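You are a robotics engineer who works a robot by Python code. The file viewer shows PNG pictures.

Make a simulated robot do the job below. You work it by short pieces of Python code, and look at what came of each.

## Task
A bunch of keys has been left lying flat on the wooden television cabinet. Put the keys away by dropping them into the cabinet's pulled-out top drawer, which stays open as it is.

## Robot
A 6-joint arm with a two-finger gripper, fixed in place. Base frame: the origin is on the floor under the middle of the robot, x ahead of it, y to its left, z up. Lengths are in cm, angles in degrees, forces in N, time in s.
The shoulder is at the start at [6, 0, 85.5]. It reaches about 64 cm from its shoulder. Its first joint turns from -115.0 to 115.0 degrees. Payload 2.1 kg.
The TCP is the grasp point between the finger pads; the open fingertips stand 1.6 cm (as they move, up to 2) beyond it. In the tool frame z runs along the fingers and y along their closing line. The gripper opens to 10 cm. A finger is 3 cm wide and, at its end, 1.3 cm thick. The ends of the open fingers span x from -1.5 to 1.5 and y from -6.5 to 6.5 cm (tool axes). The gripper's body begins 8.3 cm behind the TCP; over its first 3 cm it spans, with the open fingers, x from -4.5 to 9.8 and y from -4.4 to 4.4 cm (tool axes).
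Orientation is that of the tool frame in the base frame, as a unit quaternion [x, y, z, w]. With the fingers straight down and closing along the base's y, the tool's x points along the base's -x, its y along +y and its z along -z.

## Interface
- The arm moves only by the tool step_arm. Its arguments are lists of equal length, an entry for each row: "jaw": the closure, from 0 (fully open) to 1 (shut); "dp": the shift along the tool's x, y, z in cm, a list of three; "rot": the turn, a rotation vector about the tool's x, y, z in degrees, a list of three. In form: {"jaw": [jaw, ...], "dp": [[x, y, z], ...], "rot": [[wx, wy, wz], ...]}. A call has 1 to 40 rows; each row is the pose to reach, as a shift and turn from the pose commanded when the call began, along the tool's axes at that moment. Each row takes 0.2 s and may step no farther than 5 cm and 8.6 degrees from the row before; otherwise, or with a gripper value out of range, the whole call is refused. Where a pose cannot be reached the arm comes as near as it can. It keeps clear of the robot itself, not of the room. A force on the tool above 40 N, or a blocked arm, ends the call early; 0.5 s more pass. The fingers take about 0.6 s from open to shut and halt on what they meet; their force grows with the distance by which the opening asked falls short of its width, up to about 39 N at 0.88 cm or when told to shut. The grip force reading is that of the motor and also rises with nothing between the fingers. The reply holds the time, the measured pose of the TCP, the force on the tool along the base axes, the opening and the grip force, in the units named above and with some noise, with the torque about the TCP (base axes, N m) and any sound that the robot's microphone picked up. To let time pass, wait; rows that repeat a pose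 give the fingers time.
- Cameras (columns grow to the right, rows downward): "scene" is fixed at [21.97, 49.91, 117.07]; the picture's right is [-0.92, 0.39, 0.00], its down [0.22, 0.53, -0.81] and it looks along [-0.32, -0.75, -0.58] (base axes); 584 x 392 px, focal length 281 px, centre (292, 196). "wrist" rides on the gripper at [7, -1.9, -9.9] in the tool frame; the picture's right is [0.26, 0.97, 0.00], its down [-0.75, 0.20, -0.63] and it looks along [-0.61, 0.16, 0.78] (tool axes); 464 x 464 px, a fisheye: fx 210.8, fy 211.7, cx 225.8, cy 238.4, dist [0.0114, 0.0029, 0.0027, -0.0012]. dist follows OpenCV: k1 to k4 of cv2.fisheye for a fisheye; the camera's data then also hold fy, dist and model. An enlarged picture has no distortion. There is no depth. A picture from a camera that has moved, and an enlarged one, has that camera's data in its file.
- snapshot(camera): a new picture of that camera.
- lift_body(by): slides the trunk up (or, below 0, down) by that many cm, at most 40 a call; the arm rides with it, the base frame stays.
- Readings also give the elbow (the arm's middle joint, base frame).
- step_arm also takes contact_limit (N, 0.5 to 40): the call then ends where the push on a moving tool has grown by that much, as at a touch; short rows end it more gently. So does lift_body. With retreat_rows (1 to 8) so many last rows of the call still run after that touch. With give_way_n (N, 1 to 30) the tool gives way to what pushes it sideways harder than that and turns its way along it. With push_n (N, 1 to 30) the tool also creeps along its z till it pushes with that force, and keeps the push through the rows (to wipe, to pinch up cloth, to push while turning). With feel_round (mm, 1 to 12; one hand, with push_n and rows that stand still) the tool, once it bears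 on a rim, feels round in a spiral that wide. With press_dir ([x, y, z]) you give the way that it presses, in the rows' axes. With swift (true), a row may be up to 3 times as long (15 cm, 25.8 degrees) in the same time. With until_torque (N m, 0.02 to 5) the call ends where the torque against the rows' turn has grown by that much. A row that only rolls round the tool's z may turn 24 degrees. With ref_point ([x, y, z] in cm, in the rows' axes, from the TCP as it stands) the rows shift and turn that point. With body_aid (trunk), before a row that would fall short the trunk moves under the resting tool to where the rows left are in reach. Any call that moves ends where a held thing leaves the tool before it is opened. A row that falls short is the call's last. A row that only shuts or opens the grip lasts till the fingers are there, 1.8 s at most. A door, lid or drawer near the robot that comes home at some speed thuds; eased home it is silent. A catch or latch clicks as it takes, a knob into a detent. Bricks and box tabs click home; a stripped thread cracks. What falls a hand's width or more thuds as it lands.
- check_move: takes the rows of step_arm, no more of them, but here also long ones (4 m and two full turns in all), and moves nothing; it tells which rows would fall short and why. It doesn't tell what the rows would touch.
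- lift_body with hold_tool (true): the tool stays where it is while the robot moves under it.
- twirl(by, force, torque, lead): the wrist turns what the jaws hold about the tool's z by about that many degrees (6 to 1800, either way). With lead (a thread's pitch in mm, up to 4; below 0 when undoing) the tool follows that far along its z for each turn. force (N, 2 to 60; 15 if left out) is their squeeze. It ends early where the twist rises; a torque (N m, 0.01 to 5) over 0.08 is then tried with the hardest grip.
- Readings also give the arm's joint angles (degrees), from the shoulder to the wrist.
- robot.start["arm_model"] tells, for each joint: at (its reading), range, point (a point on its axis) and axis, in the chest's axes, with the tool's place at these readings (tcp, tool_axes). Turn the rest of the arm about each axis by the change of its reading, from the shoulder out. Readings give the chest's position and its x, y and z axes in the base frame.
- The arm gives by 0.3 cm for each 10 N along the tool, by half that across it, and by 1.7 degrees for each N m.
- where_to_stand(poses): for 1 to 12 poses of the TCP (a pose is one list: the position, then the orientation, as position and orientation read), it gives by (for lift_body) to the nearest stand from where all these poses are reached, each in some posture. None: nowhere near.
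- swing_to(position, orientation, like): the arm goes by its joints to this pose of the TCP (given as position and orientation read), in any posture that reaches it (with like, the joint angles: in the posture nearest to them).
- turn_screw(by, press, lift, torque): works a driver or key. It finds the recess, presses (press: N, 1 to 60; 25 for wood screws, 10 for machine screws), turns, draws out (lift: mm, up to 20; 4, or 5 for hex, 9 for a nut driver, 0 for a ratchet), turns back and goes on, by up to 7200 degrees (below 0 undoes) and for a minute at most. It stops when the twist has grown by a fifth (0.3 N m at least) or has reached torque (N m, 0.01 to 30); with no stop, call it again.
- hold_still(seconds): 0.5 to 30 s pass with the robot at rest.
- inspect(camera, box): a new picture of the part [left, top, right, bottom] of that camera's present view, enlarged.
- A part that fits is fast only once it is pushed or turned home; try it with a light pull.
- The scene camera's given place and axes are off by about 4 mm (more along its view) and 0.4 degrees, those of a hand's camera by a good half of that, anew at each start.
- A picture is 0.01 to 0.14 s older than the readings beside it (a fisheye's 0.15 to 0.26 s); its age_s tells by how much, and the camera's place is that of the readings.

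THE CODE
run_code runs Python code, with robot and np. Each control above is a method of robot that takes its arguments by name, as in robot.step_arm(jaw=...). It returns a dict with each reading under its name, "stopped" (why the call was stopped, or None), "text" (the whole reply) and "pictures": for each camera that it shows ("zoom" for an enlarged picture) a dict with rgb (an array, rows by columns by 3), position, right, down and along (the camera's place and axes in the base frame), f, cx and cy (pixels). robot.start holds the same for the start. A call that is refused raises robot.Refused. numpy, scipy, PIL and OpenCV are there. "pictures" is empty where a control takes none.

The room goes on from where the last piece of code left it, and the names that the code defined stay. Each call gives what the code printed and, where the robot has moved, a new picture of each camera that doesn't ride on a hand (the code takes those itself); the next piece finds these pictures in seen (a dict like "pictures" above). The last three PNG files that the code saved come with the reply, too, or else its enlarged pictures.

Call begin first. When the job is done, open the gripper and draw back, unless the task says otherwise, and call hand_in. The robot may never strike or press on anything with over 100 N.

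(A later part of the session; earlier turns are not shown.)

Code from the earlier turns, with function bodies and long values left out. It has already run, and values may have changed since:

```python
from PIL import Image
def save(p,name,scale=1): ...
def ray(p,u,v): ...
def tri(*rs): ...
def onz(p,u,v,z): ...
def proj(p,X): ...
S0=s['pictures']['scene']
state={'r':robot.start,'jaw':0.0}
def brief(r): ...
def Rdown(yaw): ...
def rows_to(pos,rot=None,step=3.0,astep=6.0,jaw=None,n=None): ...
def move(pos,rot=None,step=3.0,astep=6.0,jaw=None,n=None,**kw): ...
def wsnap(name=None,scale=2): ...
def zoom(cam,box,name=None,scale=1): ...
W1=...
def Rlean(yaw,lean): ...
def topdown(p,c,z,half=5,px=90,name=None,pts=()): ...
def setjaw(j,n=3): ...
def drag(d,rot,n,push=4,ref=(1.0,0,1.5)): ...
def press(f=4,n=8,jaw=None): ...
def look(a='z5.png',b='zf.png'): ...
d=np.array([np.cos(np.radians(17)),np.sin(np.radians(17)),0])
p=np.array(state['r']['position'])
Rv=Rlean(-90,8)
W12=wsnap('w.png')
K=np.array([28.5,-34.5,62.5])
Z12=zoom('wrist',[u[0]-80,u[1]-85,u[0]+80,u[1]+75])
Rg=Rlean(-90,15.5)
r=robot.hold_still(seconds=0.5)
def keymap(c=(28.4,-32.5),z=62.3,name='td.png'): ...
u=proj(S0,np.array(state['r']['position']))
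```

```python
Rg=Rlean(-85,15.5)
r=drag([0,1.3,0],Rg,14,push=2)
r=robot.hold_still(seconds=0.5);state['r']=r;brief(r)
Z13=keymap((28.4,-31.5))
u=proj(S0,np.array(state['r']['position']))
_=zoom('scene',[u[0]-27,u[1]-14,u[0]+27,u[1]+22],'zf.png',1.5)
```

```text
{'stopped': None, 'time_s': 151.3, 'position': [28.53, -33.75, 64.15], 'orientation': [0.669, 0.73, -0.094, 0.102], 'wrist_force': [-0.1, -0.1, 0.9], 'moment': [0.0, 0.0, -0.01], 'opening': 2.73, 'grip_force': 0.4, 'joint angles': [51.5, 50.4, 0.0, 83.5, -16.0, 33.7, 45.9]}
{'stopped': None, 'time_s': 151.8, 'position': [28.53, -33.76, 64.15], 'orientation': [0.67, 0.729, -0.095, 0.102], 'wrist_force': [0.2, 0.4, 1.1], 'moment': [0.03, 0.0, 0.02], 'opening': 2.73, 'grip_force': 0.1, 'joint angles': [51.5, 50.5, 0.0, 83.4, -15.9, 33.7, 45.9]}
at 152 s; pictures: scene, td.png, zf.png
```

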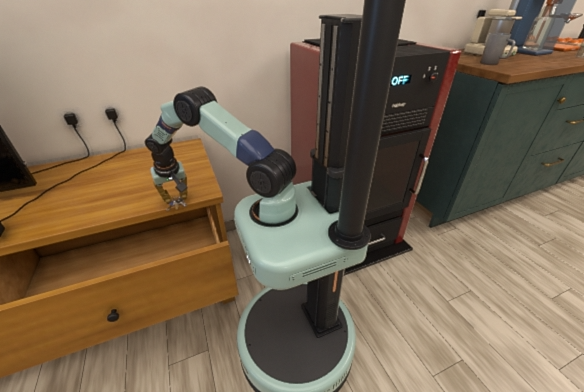

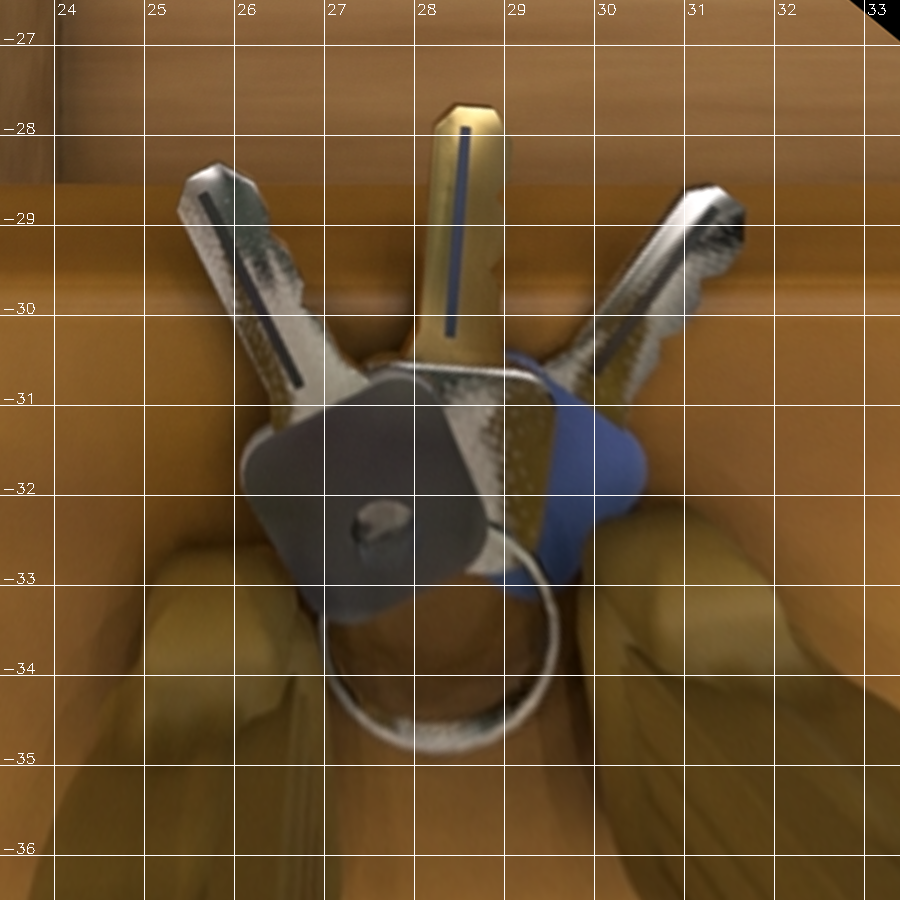

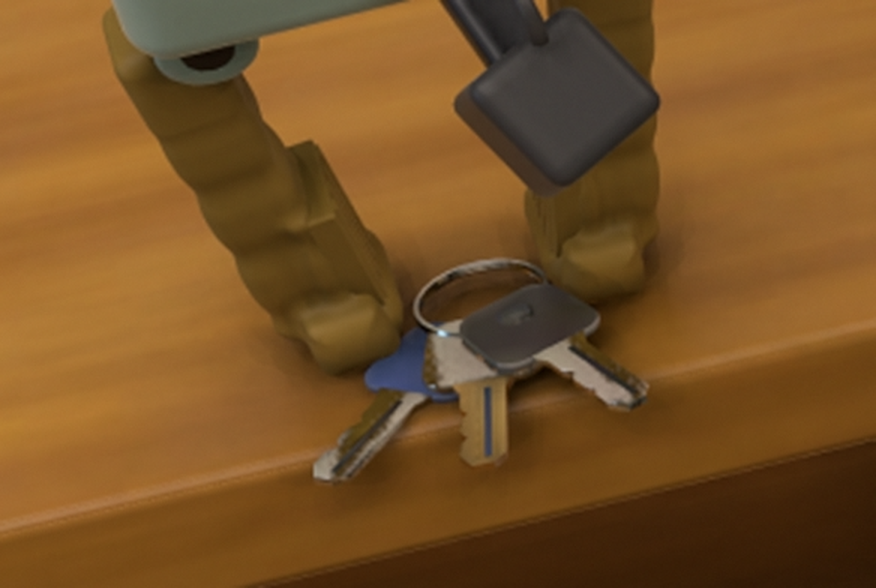

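```python
r=drag([0,0.4,0],Rg,8,push=2)
Z13=keymap((28.4,-31.5),name='td0.png')
p=np.array(state['r']['position'])
move(p+[0,-1.0,0.15],None,n=5)
move(p+[0,-1.5,3.5],None,n=5)
Rv=Rlean(-90,-10)
print(robot.check_move(**rows_to([28.5,-28.2,62],Rv))['text'])
move([28.5,-28.0,67.3],Rv,step=1,astep=3,jaw=0.15)
r=robot.hold_still(seconds=0.6);state['r']=r;brief(r)
Z14=keymap((28.4,-30.5))
u=proj(S0,[28.5,-29,64])
_=zoom('scene',[u[0]-27,u[1]-18,u[0]+27,u[1]+18],'zf.png',1.5)
```

```text
{'stopped': None, 'time_s': 153.6, 'position': [28.39, -33.3, 64.07], 'orientation': [0.67, 0.73, -0.09, 0.098], 'wrist_force': [-0.5, -1.8, 3.2], 'moment': [-0.05, -0.05, -0.02], 'opening': 2.73, 'grip_force': 0.1, 'joint angles': [51.3, 50.3, 0.0, 83.7, -15.4, 34.2, 45.6]}
{'stopped': None, 'time_s': 155.0, 'position': [28.56, -34.29, 64.06], 'orientation': [0.67, 0.73, -0.09, 0.097], 'wrist_force': [0.6, 0.0, 0.4], 'moment': [0.03, -0.05, 0.05], 'opening': 2.73, 'grip_force': 0.1, 'joint angles': [52.4, 52.1, 0.0, 79.7, -14.2, 36.2, 43.3]}
{'stopped': None, 'time_s': 156.3, 'position': [28.3, -34.76, 67.62], 'orientation': [0.67, 0.73, -0.09, 0.098], 'wrist_force': [-0.4, -0.1, 0.8], 'moment': [0.01, 0.0, -0.02], 'opening': 2.73, 'grip_force': 0.0, 'joint angles': [53.0, 47.3, 0.0, 78.0, -12.3, 42.3, 40.3]}
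every row is in reach
{'stopped': None, 'time_s': 158.5, 'position': [28.46, -28.16, 67.42], 'orientation': [0.704, 0.705, 0.061, -0.062], 'wrist_force': [0.4, 0.9, 0.3], 'moment': [0.01, 0.0, 0.02], 'opening': 8.46, 'grip_force': 0.1, 'joint angles': [54.8, 55.5, 0.0, 61.1, 6.0, 71.7, 33.0]}
{'stopped': None, 'time_s': 159.1, 'position': [28.45, -28.16, 67.42], 'orientation': [0.704, 0.705, 0.061, -0.062], 'wrist_force': [0.0, 0.0, 0.7], 'moment': [0.0, 0.04, -0.02], 'opening': 8.46, 'grip_force': 0.1, 'joint angles': [54.8, 55.5, 0.0, 61.0, 6.0, 71.8, 32.9]}
at 159 s; pictures: scene, td0.png, td.png, zf.png
```

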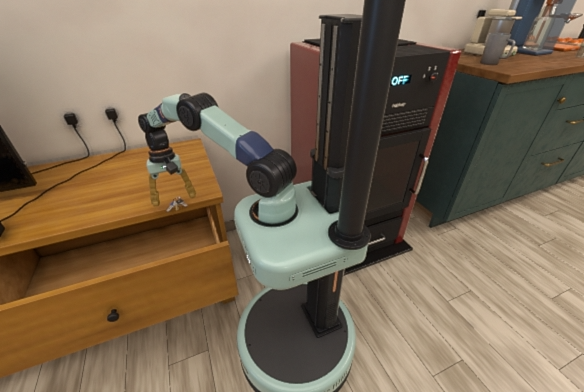

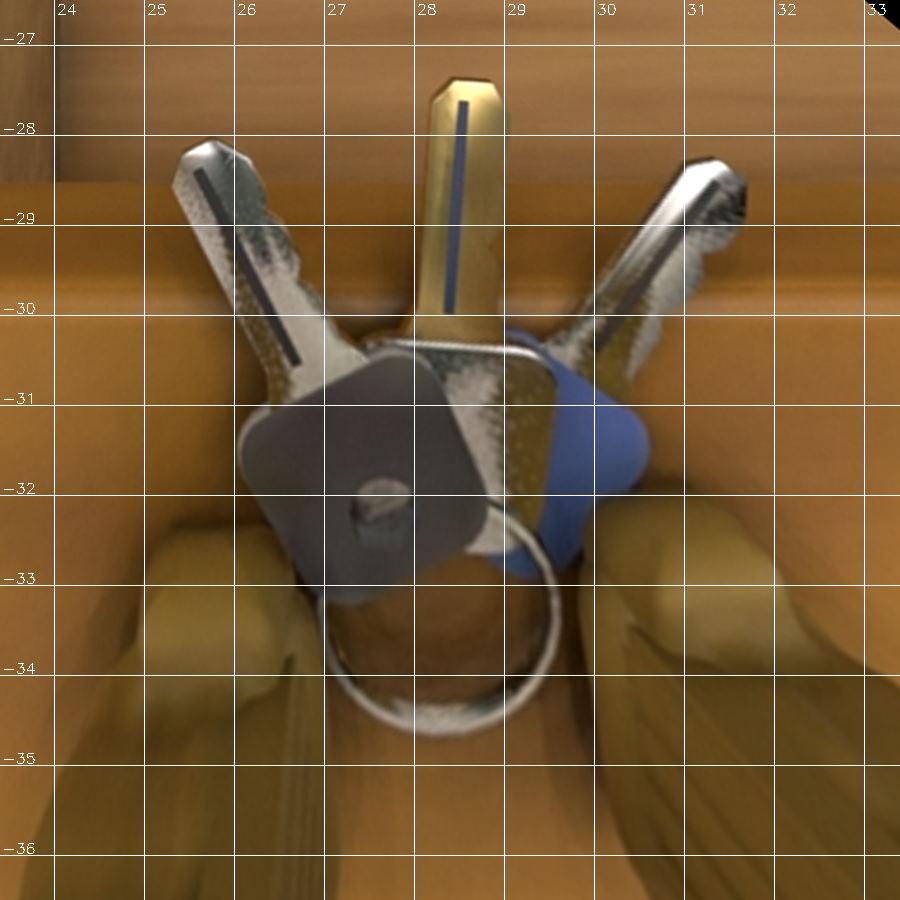

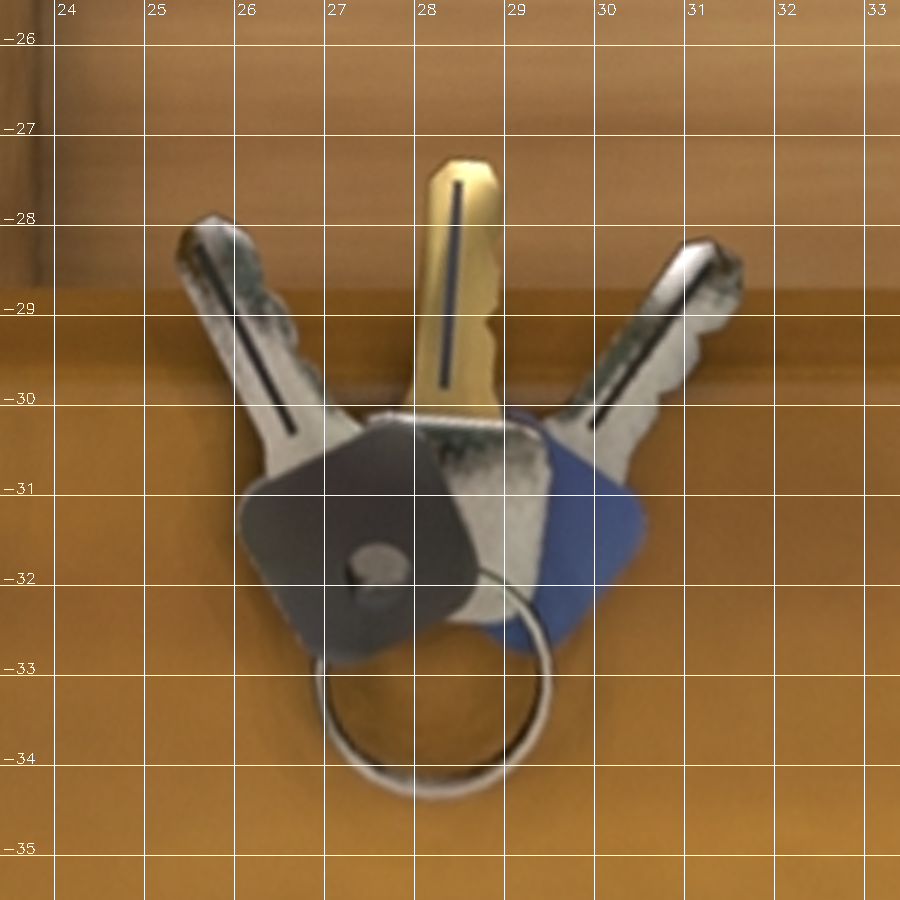

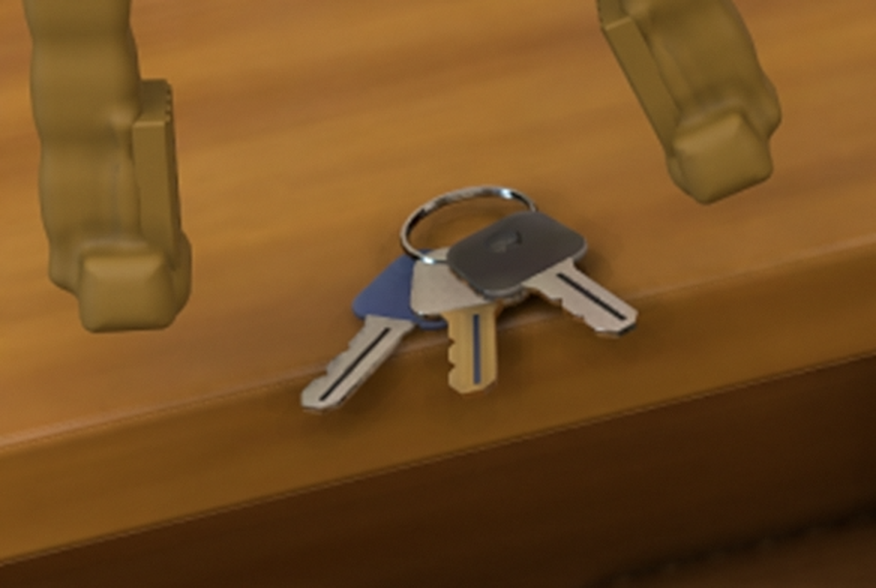

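```python
move([28.5,-27.7,65.5],Rv,n=4)
r=move([28.5,-27.7,62.3],Rv,n=14,contact_limit=3)
if not r['stopped']: r=move([28.5,-28.25,62.3],Rv,n=5,contact_limit=3)
r=robot.hold_still(seconds=0.5);state['r']=r;brief(r)
Z8=zoom('wrist',[110,140,340,370],'z5.png',2)
u=proj(S0,[28.5,-29,62.5])
_=zoom('scene',[u[0]-27,u[1]-18,u[0]+27,u[1]+18],'zf.png',1.5)
```

```text
{'stopped': None, 'time_s': 160.3, 'position': [28.7, -27.75, 65.57], 'orientation': [0.704, 0.705, 0.061, -0.062], 'wrist_force': [-0.2, 0.0, 0.1], 'moment': [0.0, -0.01, 0.03], 'opening': 8.46, 'grip_force': 0.1, 'joint angles': [54.3, 56.7, 0.0, 64.2, 6.3, 67.4, 32.9]}
{'stopped': None, 'time_s': 163.5, 'position': [28.44, -27.65, 62.11], 'orientation': [0.704, 0.705, 0.061, -0.062], 'wrist_force': [0.6, 0.1, 0.6], 'moment': [0.01, 0.01, 0.02], 'opening': 8.46, 'grip_force': 0.0, 'joint angles': [54.5, 61.4, 0.0, 64.9, 6.5, 62.0, 32.0]}
{'stopped': None, 'time_s': 164.8, 'position': [28.46, -28.16, 62.4], 'orientation': [0.704, 0.705, 0.061, -0.062], 'wrist_force': [0.0, 0.2, -0.1], 'moment': [0.06, 0.0, 0.0], 'opening': 8.46, 'grip_force': 0.0, 'joint angles': [55.0, 62.7, 0.0, 61.4, 6.3, 64.3, 31.9]}
{'stopped': None, 'time_s': 165.3, 'position': [28.45, -28.15, 62.4], 'orientation': [0.704, 0.705, 0.061, -0.062], 'wrist_force': [0.5, -0.4, -0.1], 'moment': [0.0, -0.01, -0.04], 'opening': 8.46, 'grip_force': 0.0, 'joint angles': [55.0, 62.6, 0.0, 61.5, 6.3, 64.2, 31.9]}
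at 165 s; pictures: scene, z5.png, zf.png
```

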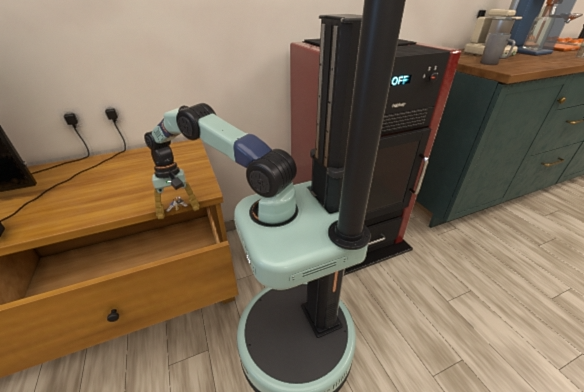

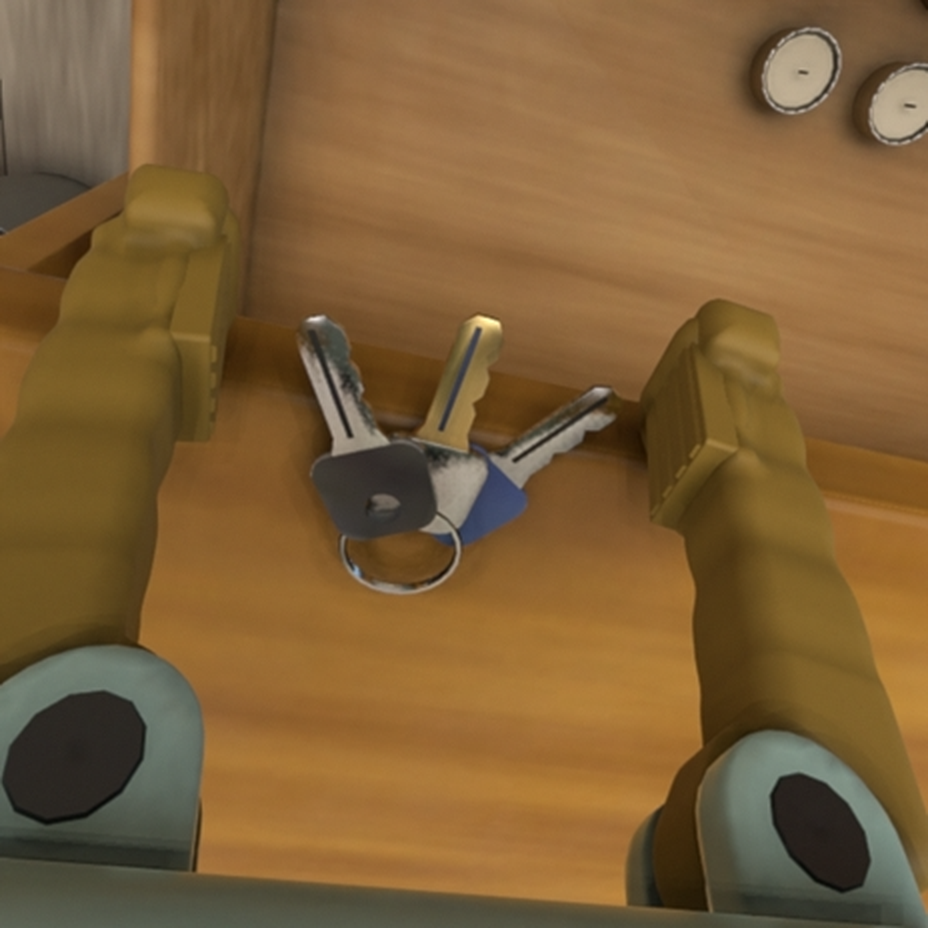

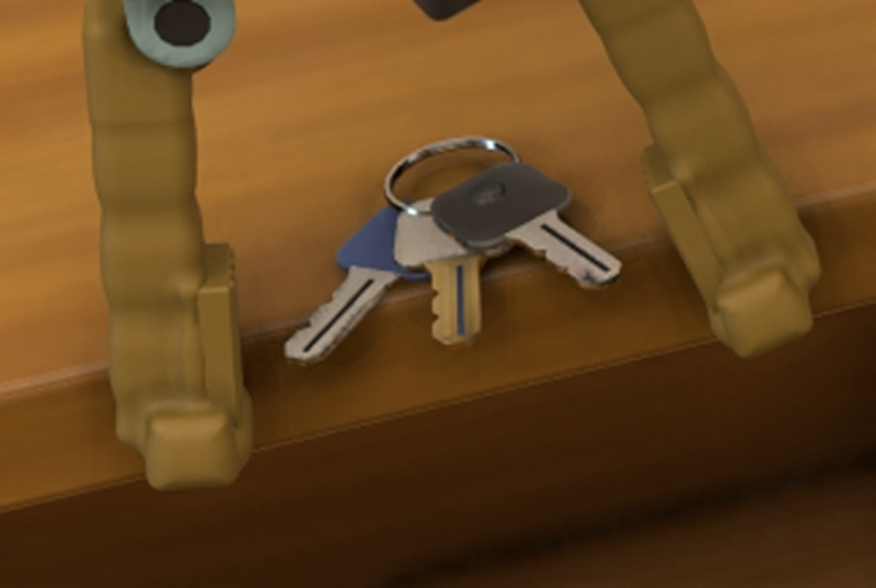

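```python
r=move([28.65,-28.45,62.3],Rv,n=5,contact_limit=2)
for j in (0.24,0.30,0.35,0.39,0.43):
    r=setjaw(j)
    if r['grip_force']>14 or r['stopped']: break
r=robot.hold_still(seconds=0.5);state['r']=r;brief(r)
Z8=zoom('wrist',[110,140,340,370],'z5.png',2)
_=zoom('scene',[u[0]-27,u[1]-18,u[0]+27,u[1]+18],'zf.png',1.5)
```

```text
{'stopped': "stopped in row 5: the force on the tool changed by as much as was asked; the commanded pose now lies on the row's line, as far along as the tool got", 'time_s': 167.3, 'position': [28.53, -28.45, 62.16], 'orientation': [0.705, 0.704, 0.065, -0.061], 'wrist_force': [0.5, 0.2, -0.3], 'moment': [0.01, -0.04, 0.01], 'opening': 8.46, 'grip_force': 0.1, 'joint angles': [55.2, 63.8, 0.0, 59.4, 6.7, 65.1, 31.5]}
{'stopped': None, 'time_s': 168.3, 'position': [28.54, -28.45, 62.15], 'orientation': [0.705, 0.704, 0.065, -0.061], 'wrist_force': [-0.3, 0.7, 0.4], 'moment': [0.01, -0.02, 0.03], 'opening': 7.6, 'grip_force': 0.1, 'joint angles': [55.2, 63.8, 0.0, 59.4, 6.7, 65.1, 31.5]}
{'stopped': None, 'time_s': 169.6, 'position': [28.54, -28.45, 62.15], 'orientation': [0.704, 0.704, 0.065, -0.061], 'wrist_force': [-0.5, 0.4, -0.3], 'moment': [0.01, 0.02, 0.02], 'opening': 7.0, 'grip_force': 0.1, 'joint angles': [55.2, 63.8, 0.0, 59.4, 6.7, 65.1, 31.5]}
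{'stopped': None, 'time_s': 170.8, 'position': [28.54, -28.45, 62.15], 'orientation': [0.704, 0.704, 0.065, -0.061], 'wrist_force': [0.9, -0.2, 0.4], 'moment': [0.0, -0.01, -0.01], 'opening': 6.48, 'grip_force': 0.0, 'joint angles': [55.2, 63.8, 0.0, 59.4, 6.7, 65.1, 31.5]}
{'stopped': None, 'time_s': 171.8, 'position': [28.54, -28.45, 62.14], 'orientation': [0.704, 0.704, 0.065, -0.061], 'wrist_force': [0.0, -0.2, -0.3], 'moment': [0.01, 0.0, 0.0], 'opening': 6.29, 'grip_force': 3.7, 'joint angles': [55.3, 63.9, 0.0, 59.4, 6.7, 65.1, 31.5]}
{'stopped': None, 'time_s': 173.2, 'position': [28.54, -28.45, 62.14], 'orientation': [0.704, 0.705, 0.065, -0.061], 'wrist_force': [-0.6, -0.2, 0.1], 'moment': [0.0, -0.01, -0.01], 'opening': 6.24, 'grip_force': 19.8, 'joint angles': [55.3, 63.9, 0.0, 59.4, 6.7, 65.1, 31.5]}
{'stopped': None, 'time_s': 173.7, 'position': [28.54, -28.45, 62.14], 'orientation': [0.704, 0.705, 0.065, -0.061], 'wrist_force': [0.4, -0.3, 0.0], 'moment': [-0.02, -0.02, -0.03], 'opening': 6.24, 'grip_force': 19.3, 'joint angles': [55.3, 63.9, 0.0, 59.4, 6.7, 65.1, 31.5]}
at 174 s; pictures: scene, z5.png, zf.png
```

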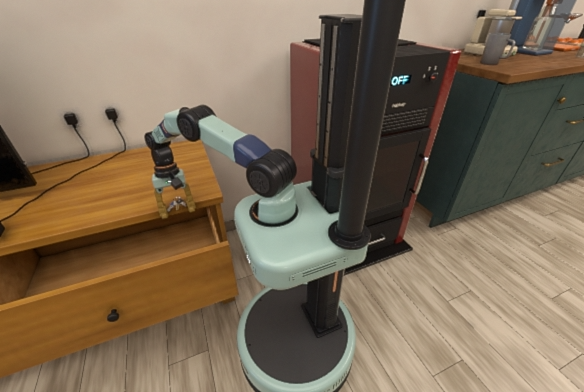

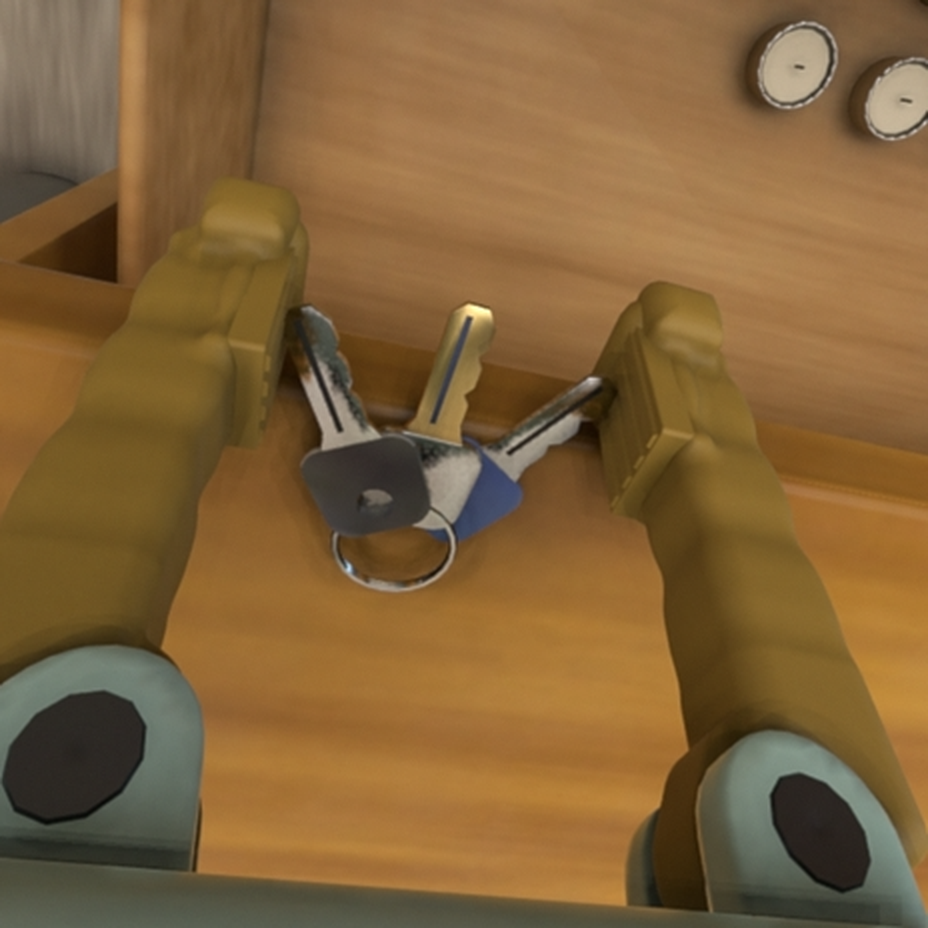

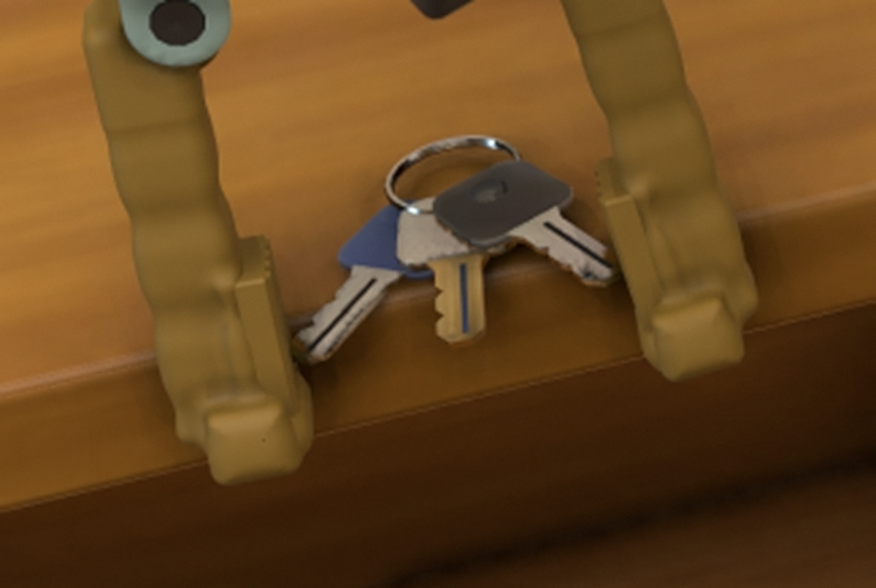

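```python
setjaw(0.465)
p=np.array(state['r']['position'])
r=move(p+[0,0.35,1.5],None,n=8)
r=robot.hold_still(seconds=0.8);state['r']=r;brief(r)
Z8=zoom('wrist',[110,140,340,370],'z5.png',2)
_=zoom('scene',[u[0]-27,u[1]-18,u[0]+27,u[1]+18],'zf.png',1.5)
```

```text
{'stopped': None, 'time_s': 174.4, 'position': [28.54, -28.45, 62.14], 'orientation': [0.704, 0.705, 0.065, -0.061], 'wrist_force': [0.1, 0.6, 0.3], 'moment': [-0.03, -0.02, 0.01], 'opening': 6.24, 'grip_force': 30.9, 'joint angles': [55.3, 63.9, 0.0, 59.4, 6.7, 65.1, 31.4]}
{'stopped': None, 'time_s': 176.3, 'position': [28.81, -28.26, 63.8], 'orientation': [0.704, 0.705, 0.064, -0.06], 'wrist_force': [-0.1, -0.7, 0.0], 'moment': [-0.01, 0.0, -0.01], 'opening': 6.24, 'grip_force': 0.0, 'joint angles': [54.9, 60.5, 0.0, 61.7, 6.7, 66.1, 31.9]}
{'stopped': None, 'time_s': 177.4, 'position': [28.8, -28.25, 63.78], 'orientation': [0.704, 0.705, 0.065, -0.061], 'wrist_force': [0.9, -0.6, 0.2], 'moment': [0.0, 0.0, -0.01], 'opening': 5.29, 'grip_force': 0.1, 'joint angles': [54.9, 60.6, 0.0, 61.6, 6.7, 66.1, 31.9]}
at 178 s; pictures: scene, z5.png, zf.png
```

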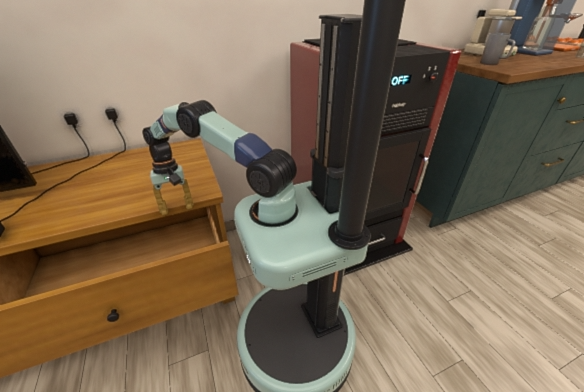

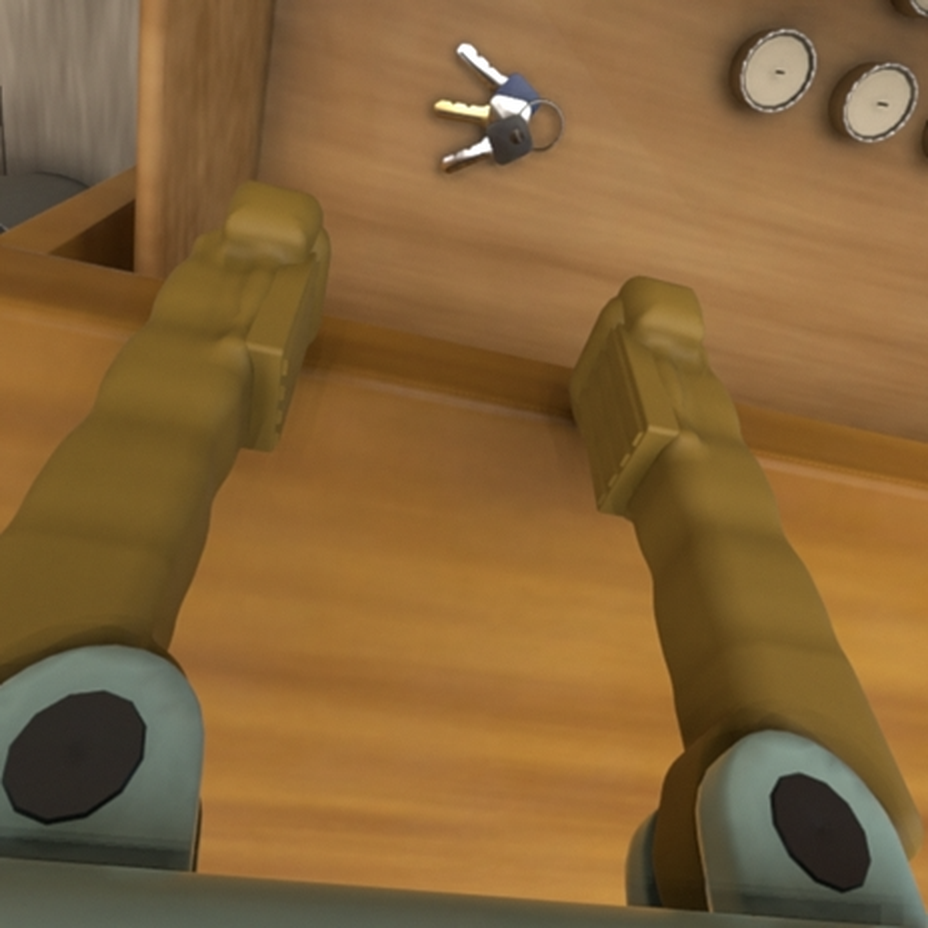

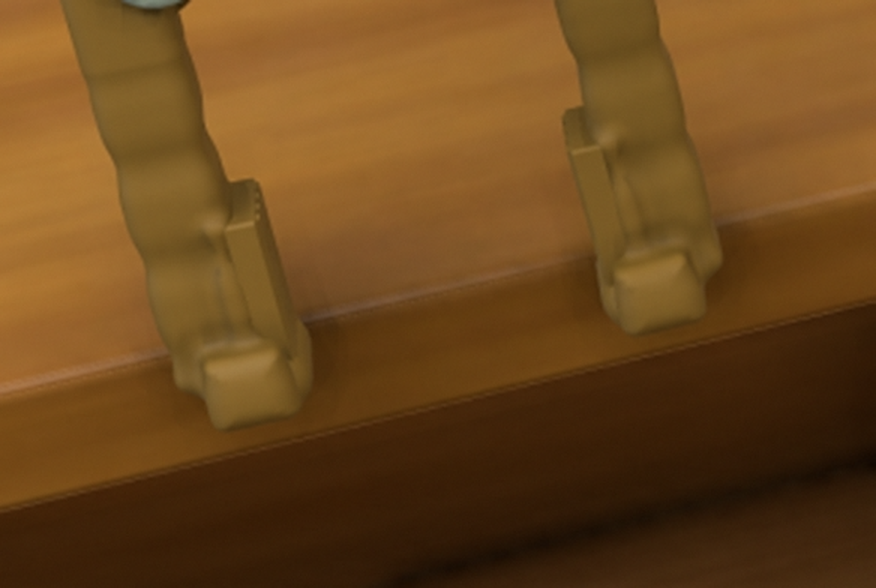

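```python
print(state['r']['text'])
Zk=Z8
p=np.array(state['r']['position'])
move(p+[0,1.5,1],None,n=3)
move([29,-24,72],Rlean(-80,0),step=1.5,astep=4,jaw=0.0)
move([22,-29,82],Rdown(-65),step=2,astep=4,jaw=0.0)
r=robot.hold_still(seconds=1.5);state['r']=r;brief(r)
Wf=wsnap('w.png')
kp=onz(Zk,510/2,125/2,37.2);print('keys',kp)
u=proj(Wf,kp);print(u)
Zkf=zoom('wrist',[u[0]-50,u[1]-50,u[0]+110,u[1]+110],'zk.png',2)
Sf=robot.snapshot(camera='scene')['pictures']['scene']
a=np.hstack([np.asarray(S0['rgb']),np.asarray(Sf['rgb'])]);b=np.hstack([np.asarray(W1['rgb']),np.asarray(Wf['rgb'])])
b=np.pad(b,((0,0),(0,a.shape[1]-b.shape[1]),(0,0)))
Image.fromarray(np.vstack([a,b]).astype(np.uint8)).save('cmp.png')
```

```text
time_s: 177.4
position: [28.8, -28.25, 63.78]
orientation: [0.704, 0.705, 0.065, -0.061]
wrist_force: [0.9, -0.6, 0.2]
mean force: [0.32, 0.39, -0.32]
moment: [0.0, 0.0, -0.01]
opening: 5.29
grip_force: 0.1
joint angles: [54.9, 60.6, 0.0, 61.6, 6.7, 66.1, 31.9]
elbow: [17.63, -16.75, 93.26]
trunk travel left (down, up): [-49.0, 50.0]
chest position: [-0.02, -0.02, 85.38]
chest axes: [[1.0, 0.0, 0.0], [0.0, 1.0, 0.0], [0.0, 0.0, 1.0]]
heard: thud
{'stopped': 'stopped in row 2: the held thing left the tool; the commanded pose is now the measured one', 'time_s': 178.4, 'position': [28.81, -28.26, 63.76], 'orientation': [0.704, 0.705, 0.065, -0.061], 'wrist_force': [-0.3, -0.1, 0.6], 'moment': [0.02, -0.02, 0.04], 'opening': 5.29, 'grip_force': 0.2, 'joint angles': [54.9, 60.6, 0.0, 61.6, 6.7, 66.2, 31.9]}
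{'stopped': None, 'time_s': 180.2, 'position': [29.03, -23.96, 71.96], 'orientation': [0.642, 0.767, 0.001, 0.001], 'wrist_force': [0.2, 0.7, -0.5], 'moment': [0.01, 0.03, 0.01], 'opening': 9.99, 'grip_force': 0.1, 'joint angles': [46.3, 33.2, 0.0, 88.9, 0.2, 57.8, 33.6]}
{'stopped': None, 'time_s': 182.0, 'position': [21.87, -28.93, 81.95], 'orientation': [0.538, 0.843, 0.0, -0.002], 'wrist_force': [0.1, 0.1, -0.3], 'moment': [0.02, 0.02, -0.01], 'opening': 9.99, 'grip_force': 0.0, 'joint angles': [61.2, 26.9, 0.0, 70.4, -0.1, 82.9, 3.9]}
{'stopped': None, 'time_s': 183.5, 'position': [21.89, -28.94, 81.97], 'orientation': [0.54, 0.842, -0.001, 0.0], 'wrist_force': [0.5, -0.1, 0.0], 'moment': [0.01, -0.04, -0.02], 'opening': 9.99, 'grip_force': 0.1, 'joint angles': [61.3, 26.7, 0.0, 70.6, -0.1, 82.7, 4.0]}
keys [ 32.08 -26.95  37.2 ]
[261.62954711 142.73763079]
at 183 s; pictures: scene, w.png, zk.png, cmp.png
```

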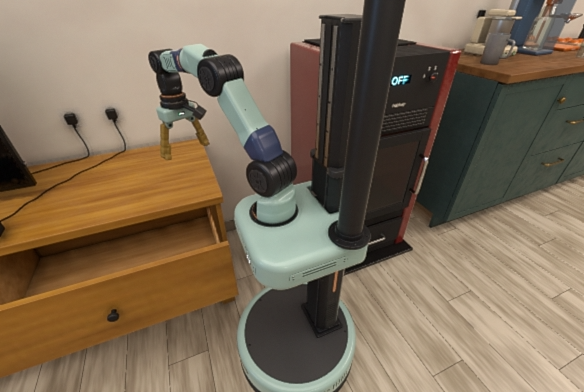

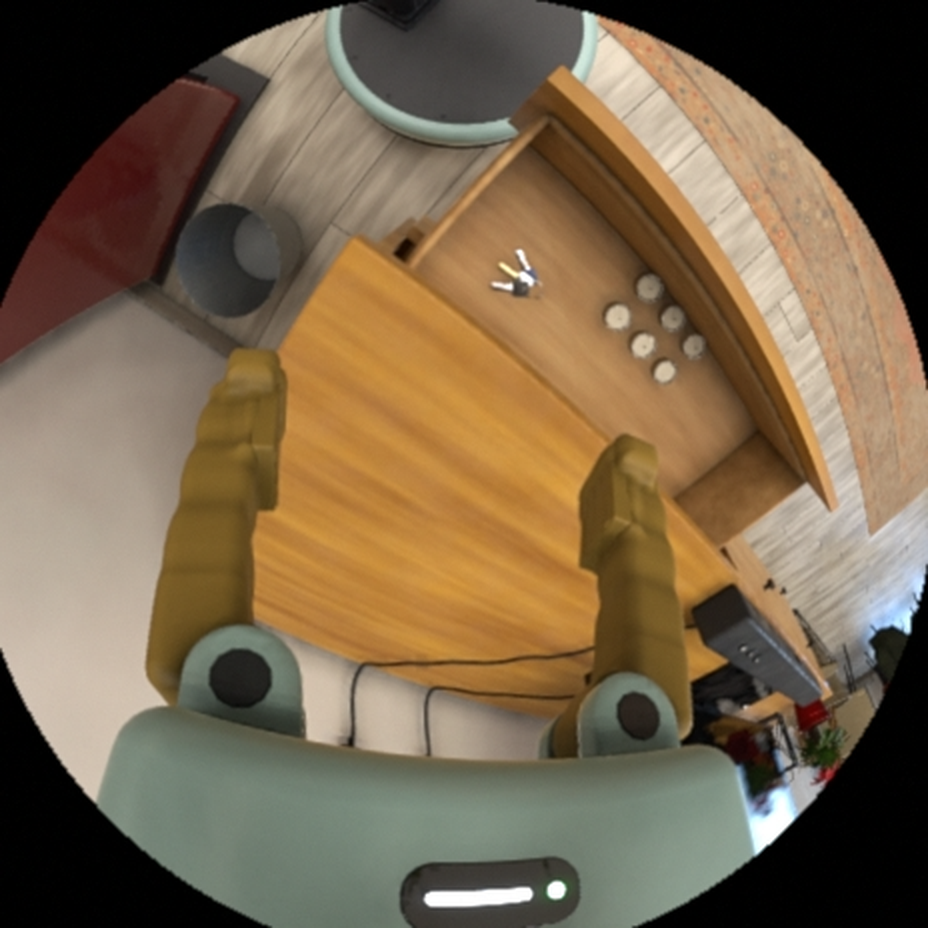

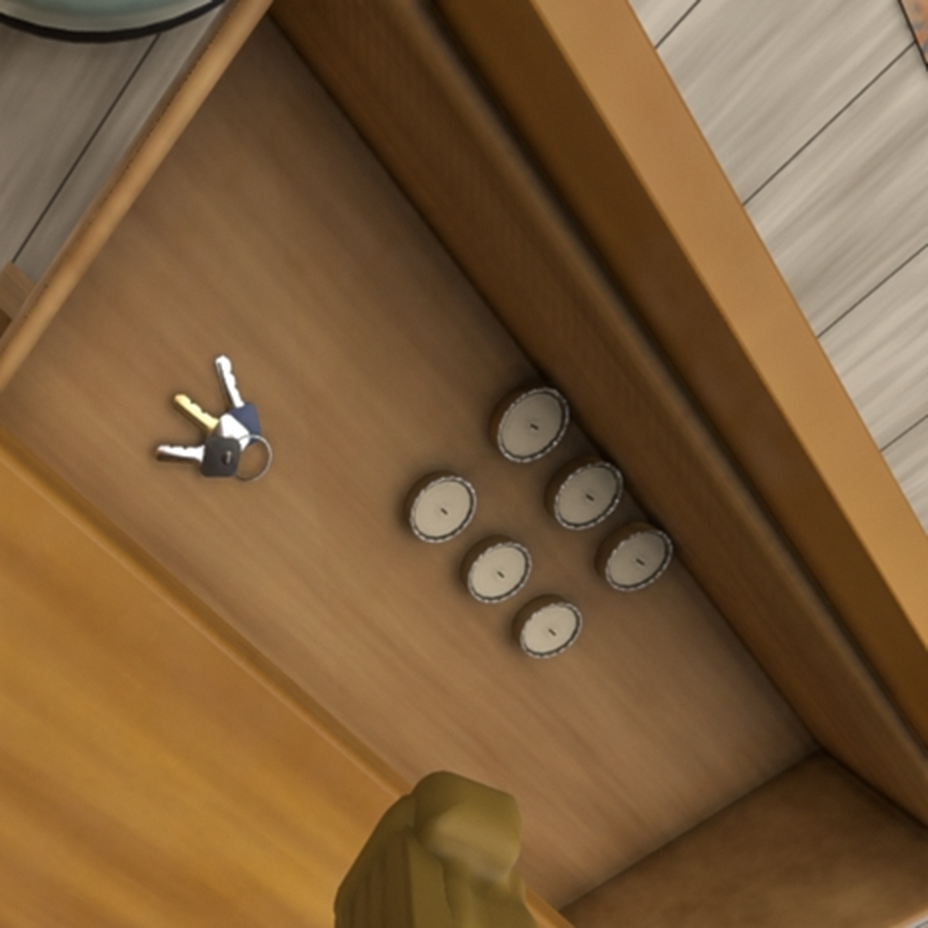

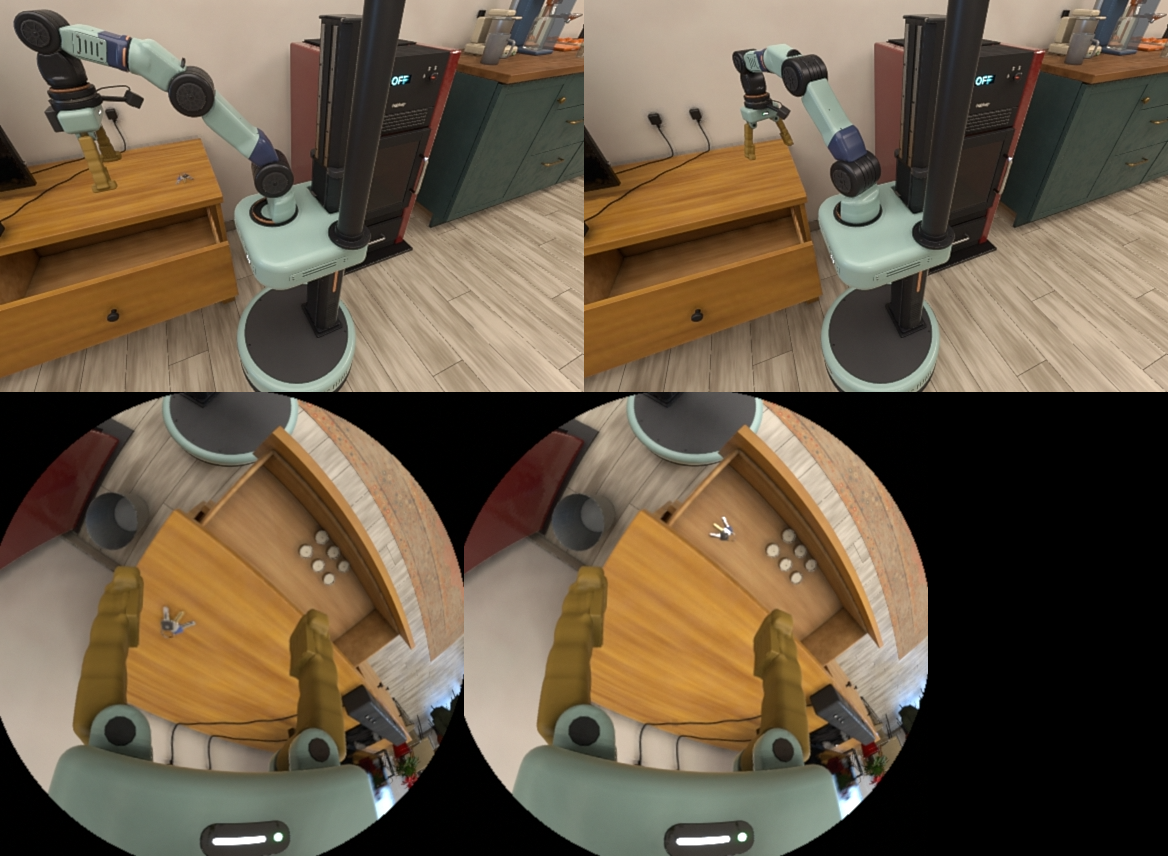

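Request:
hand_in()

```text
Handed in.
```

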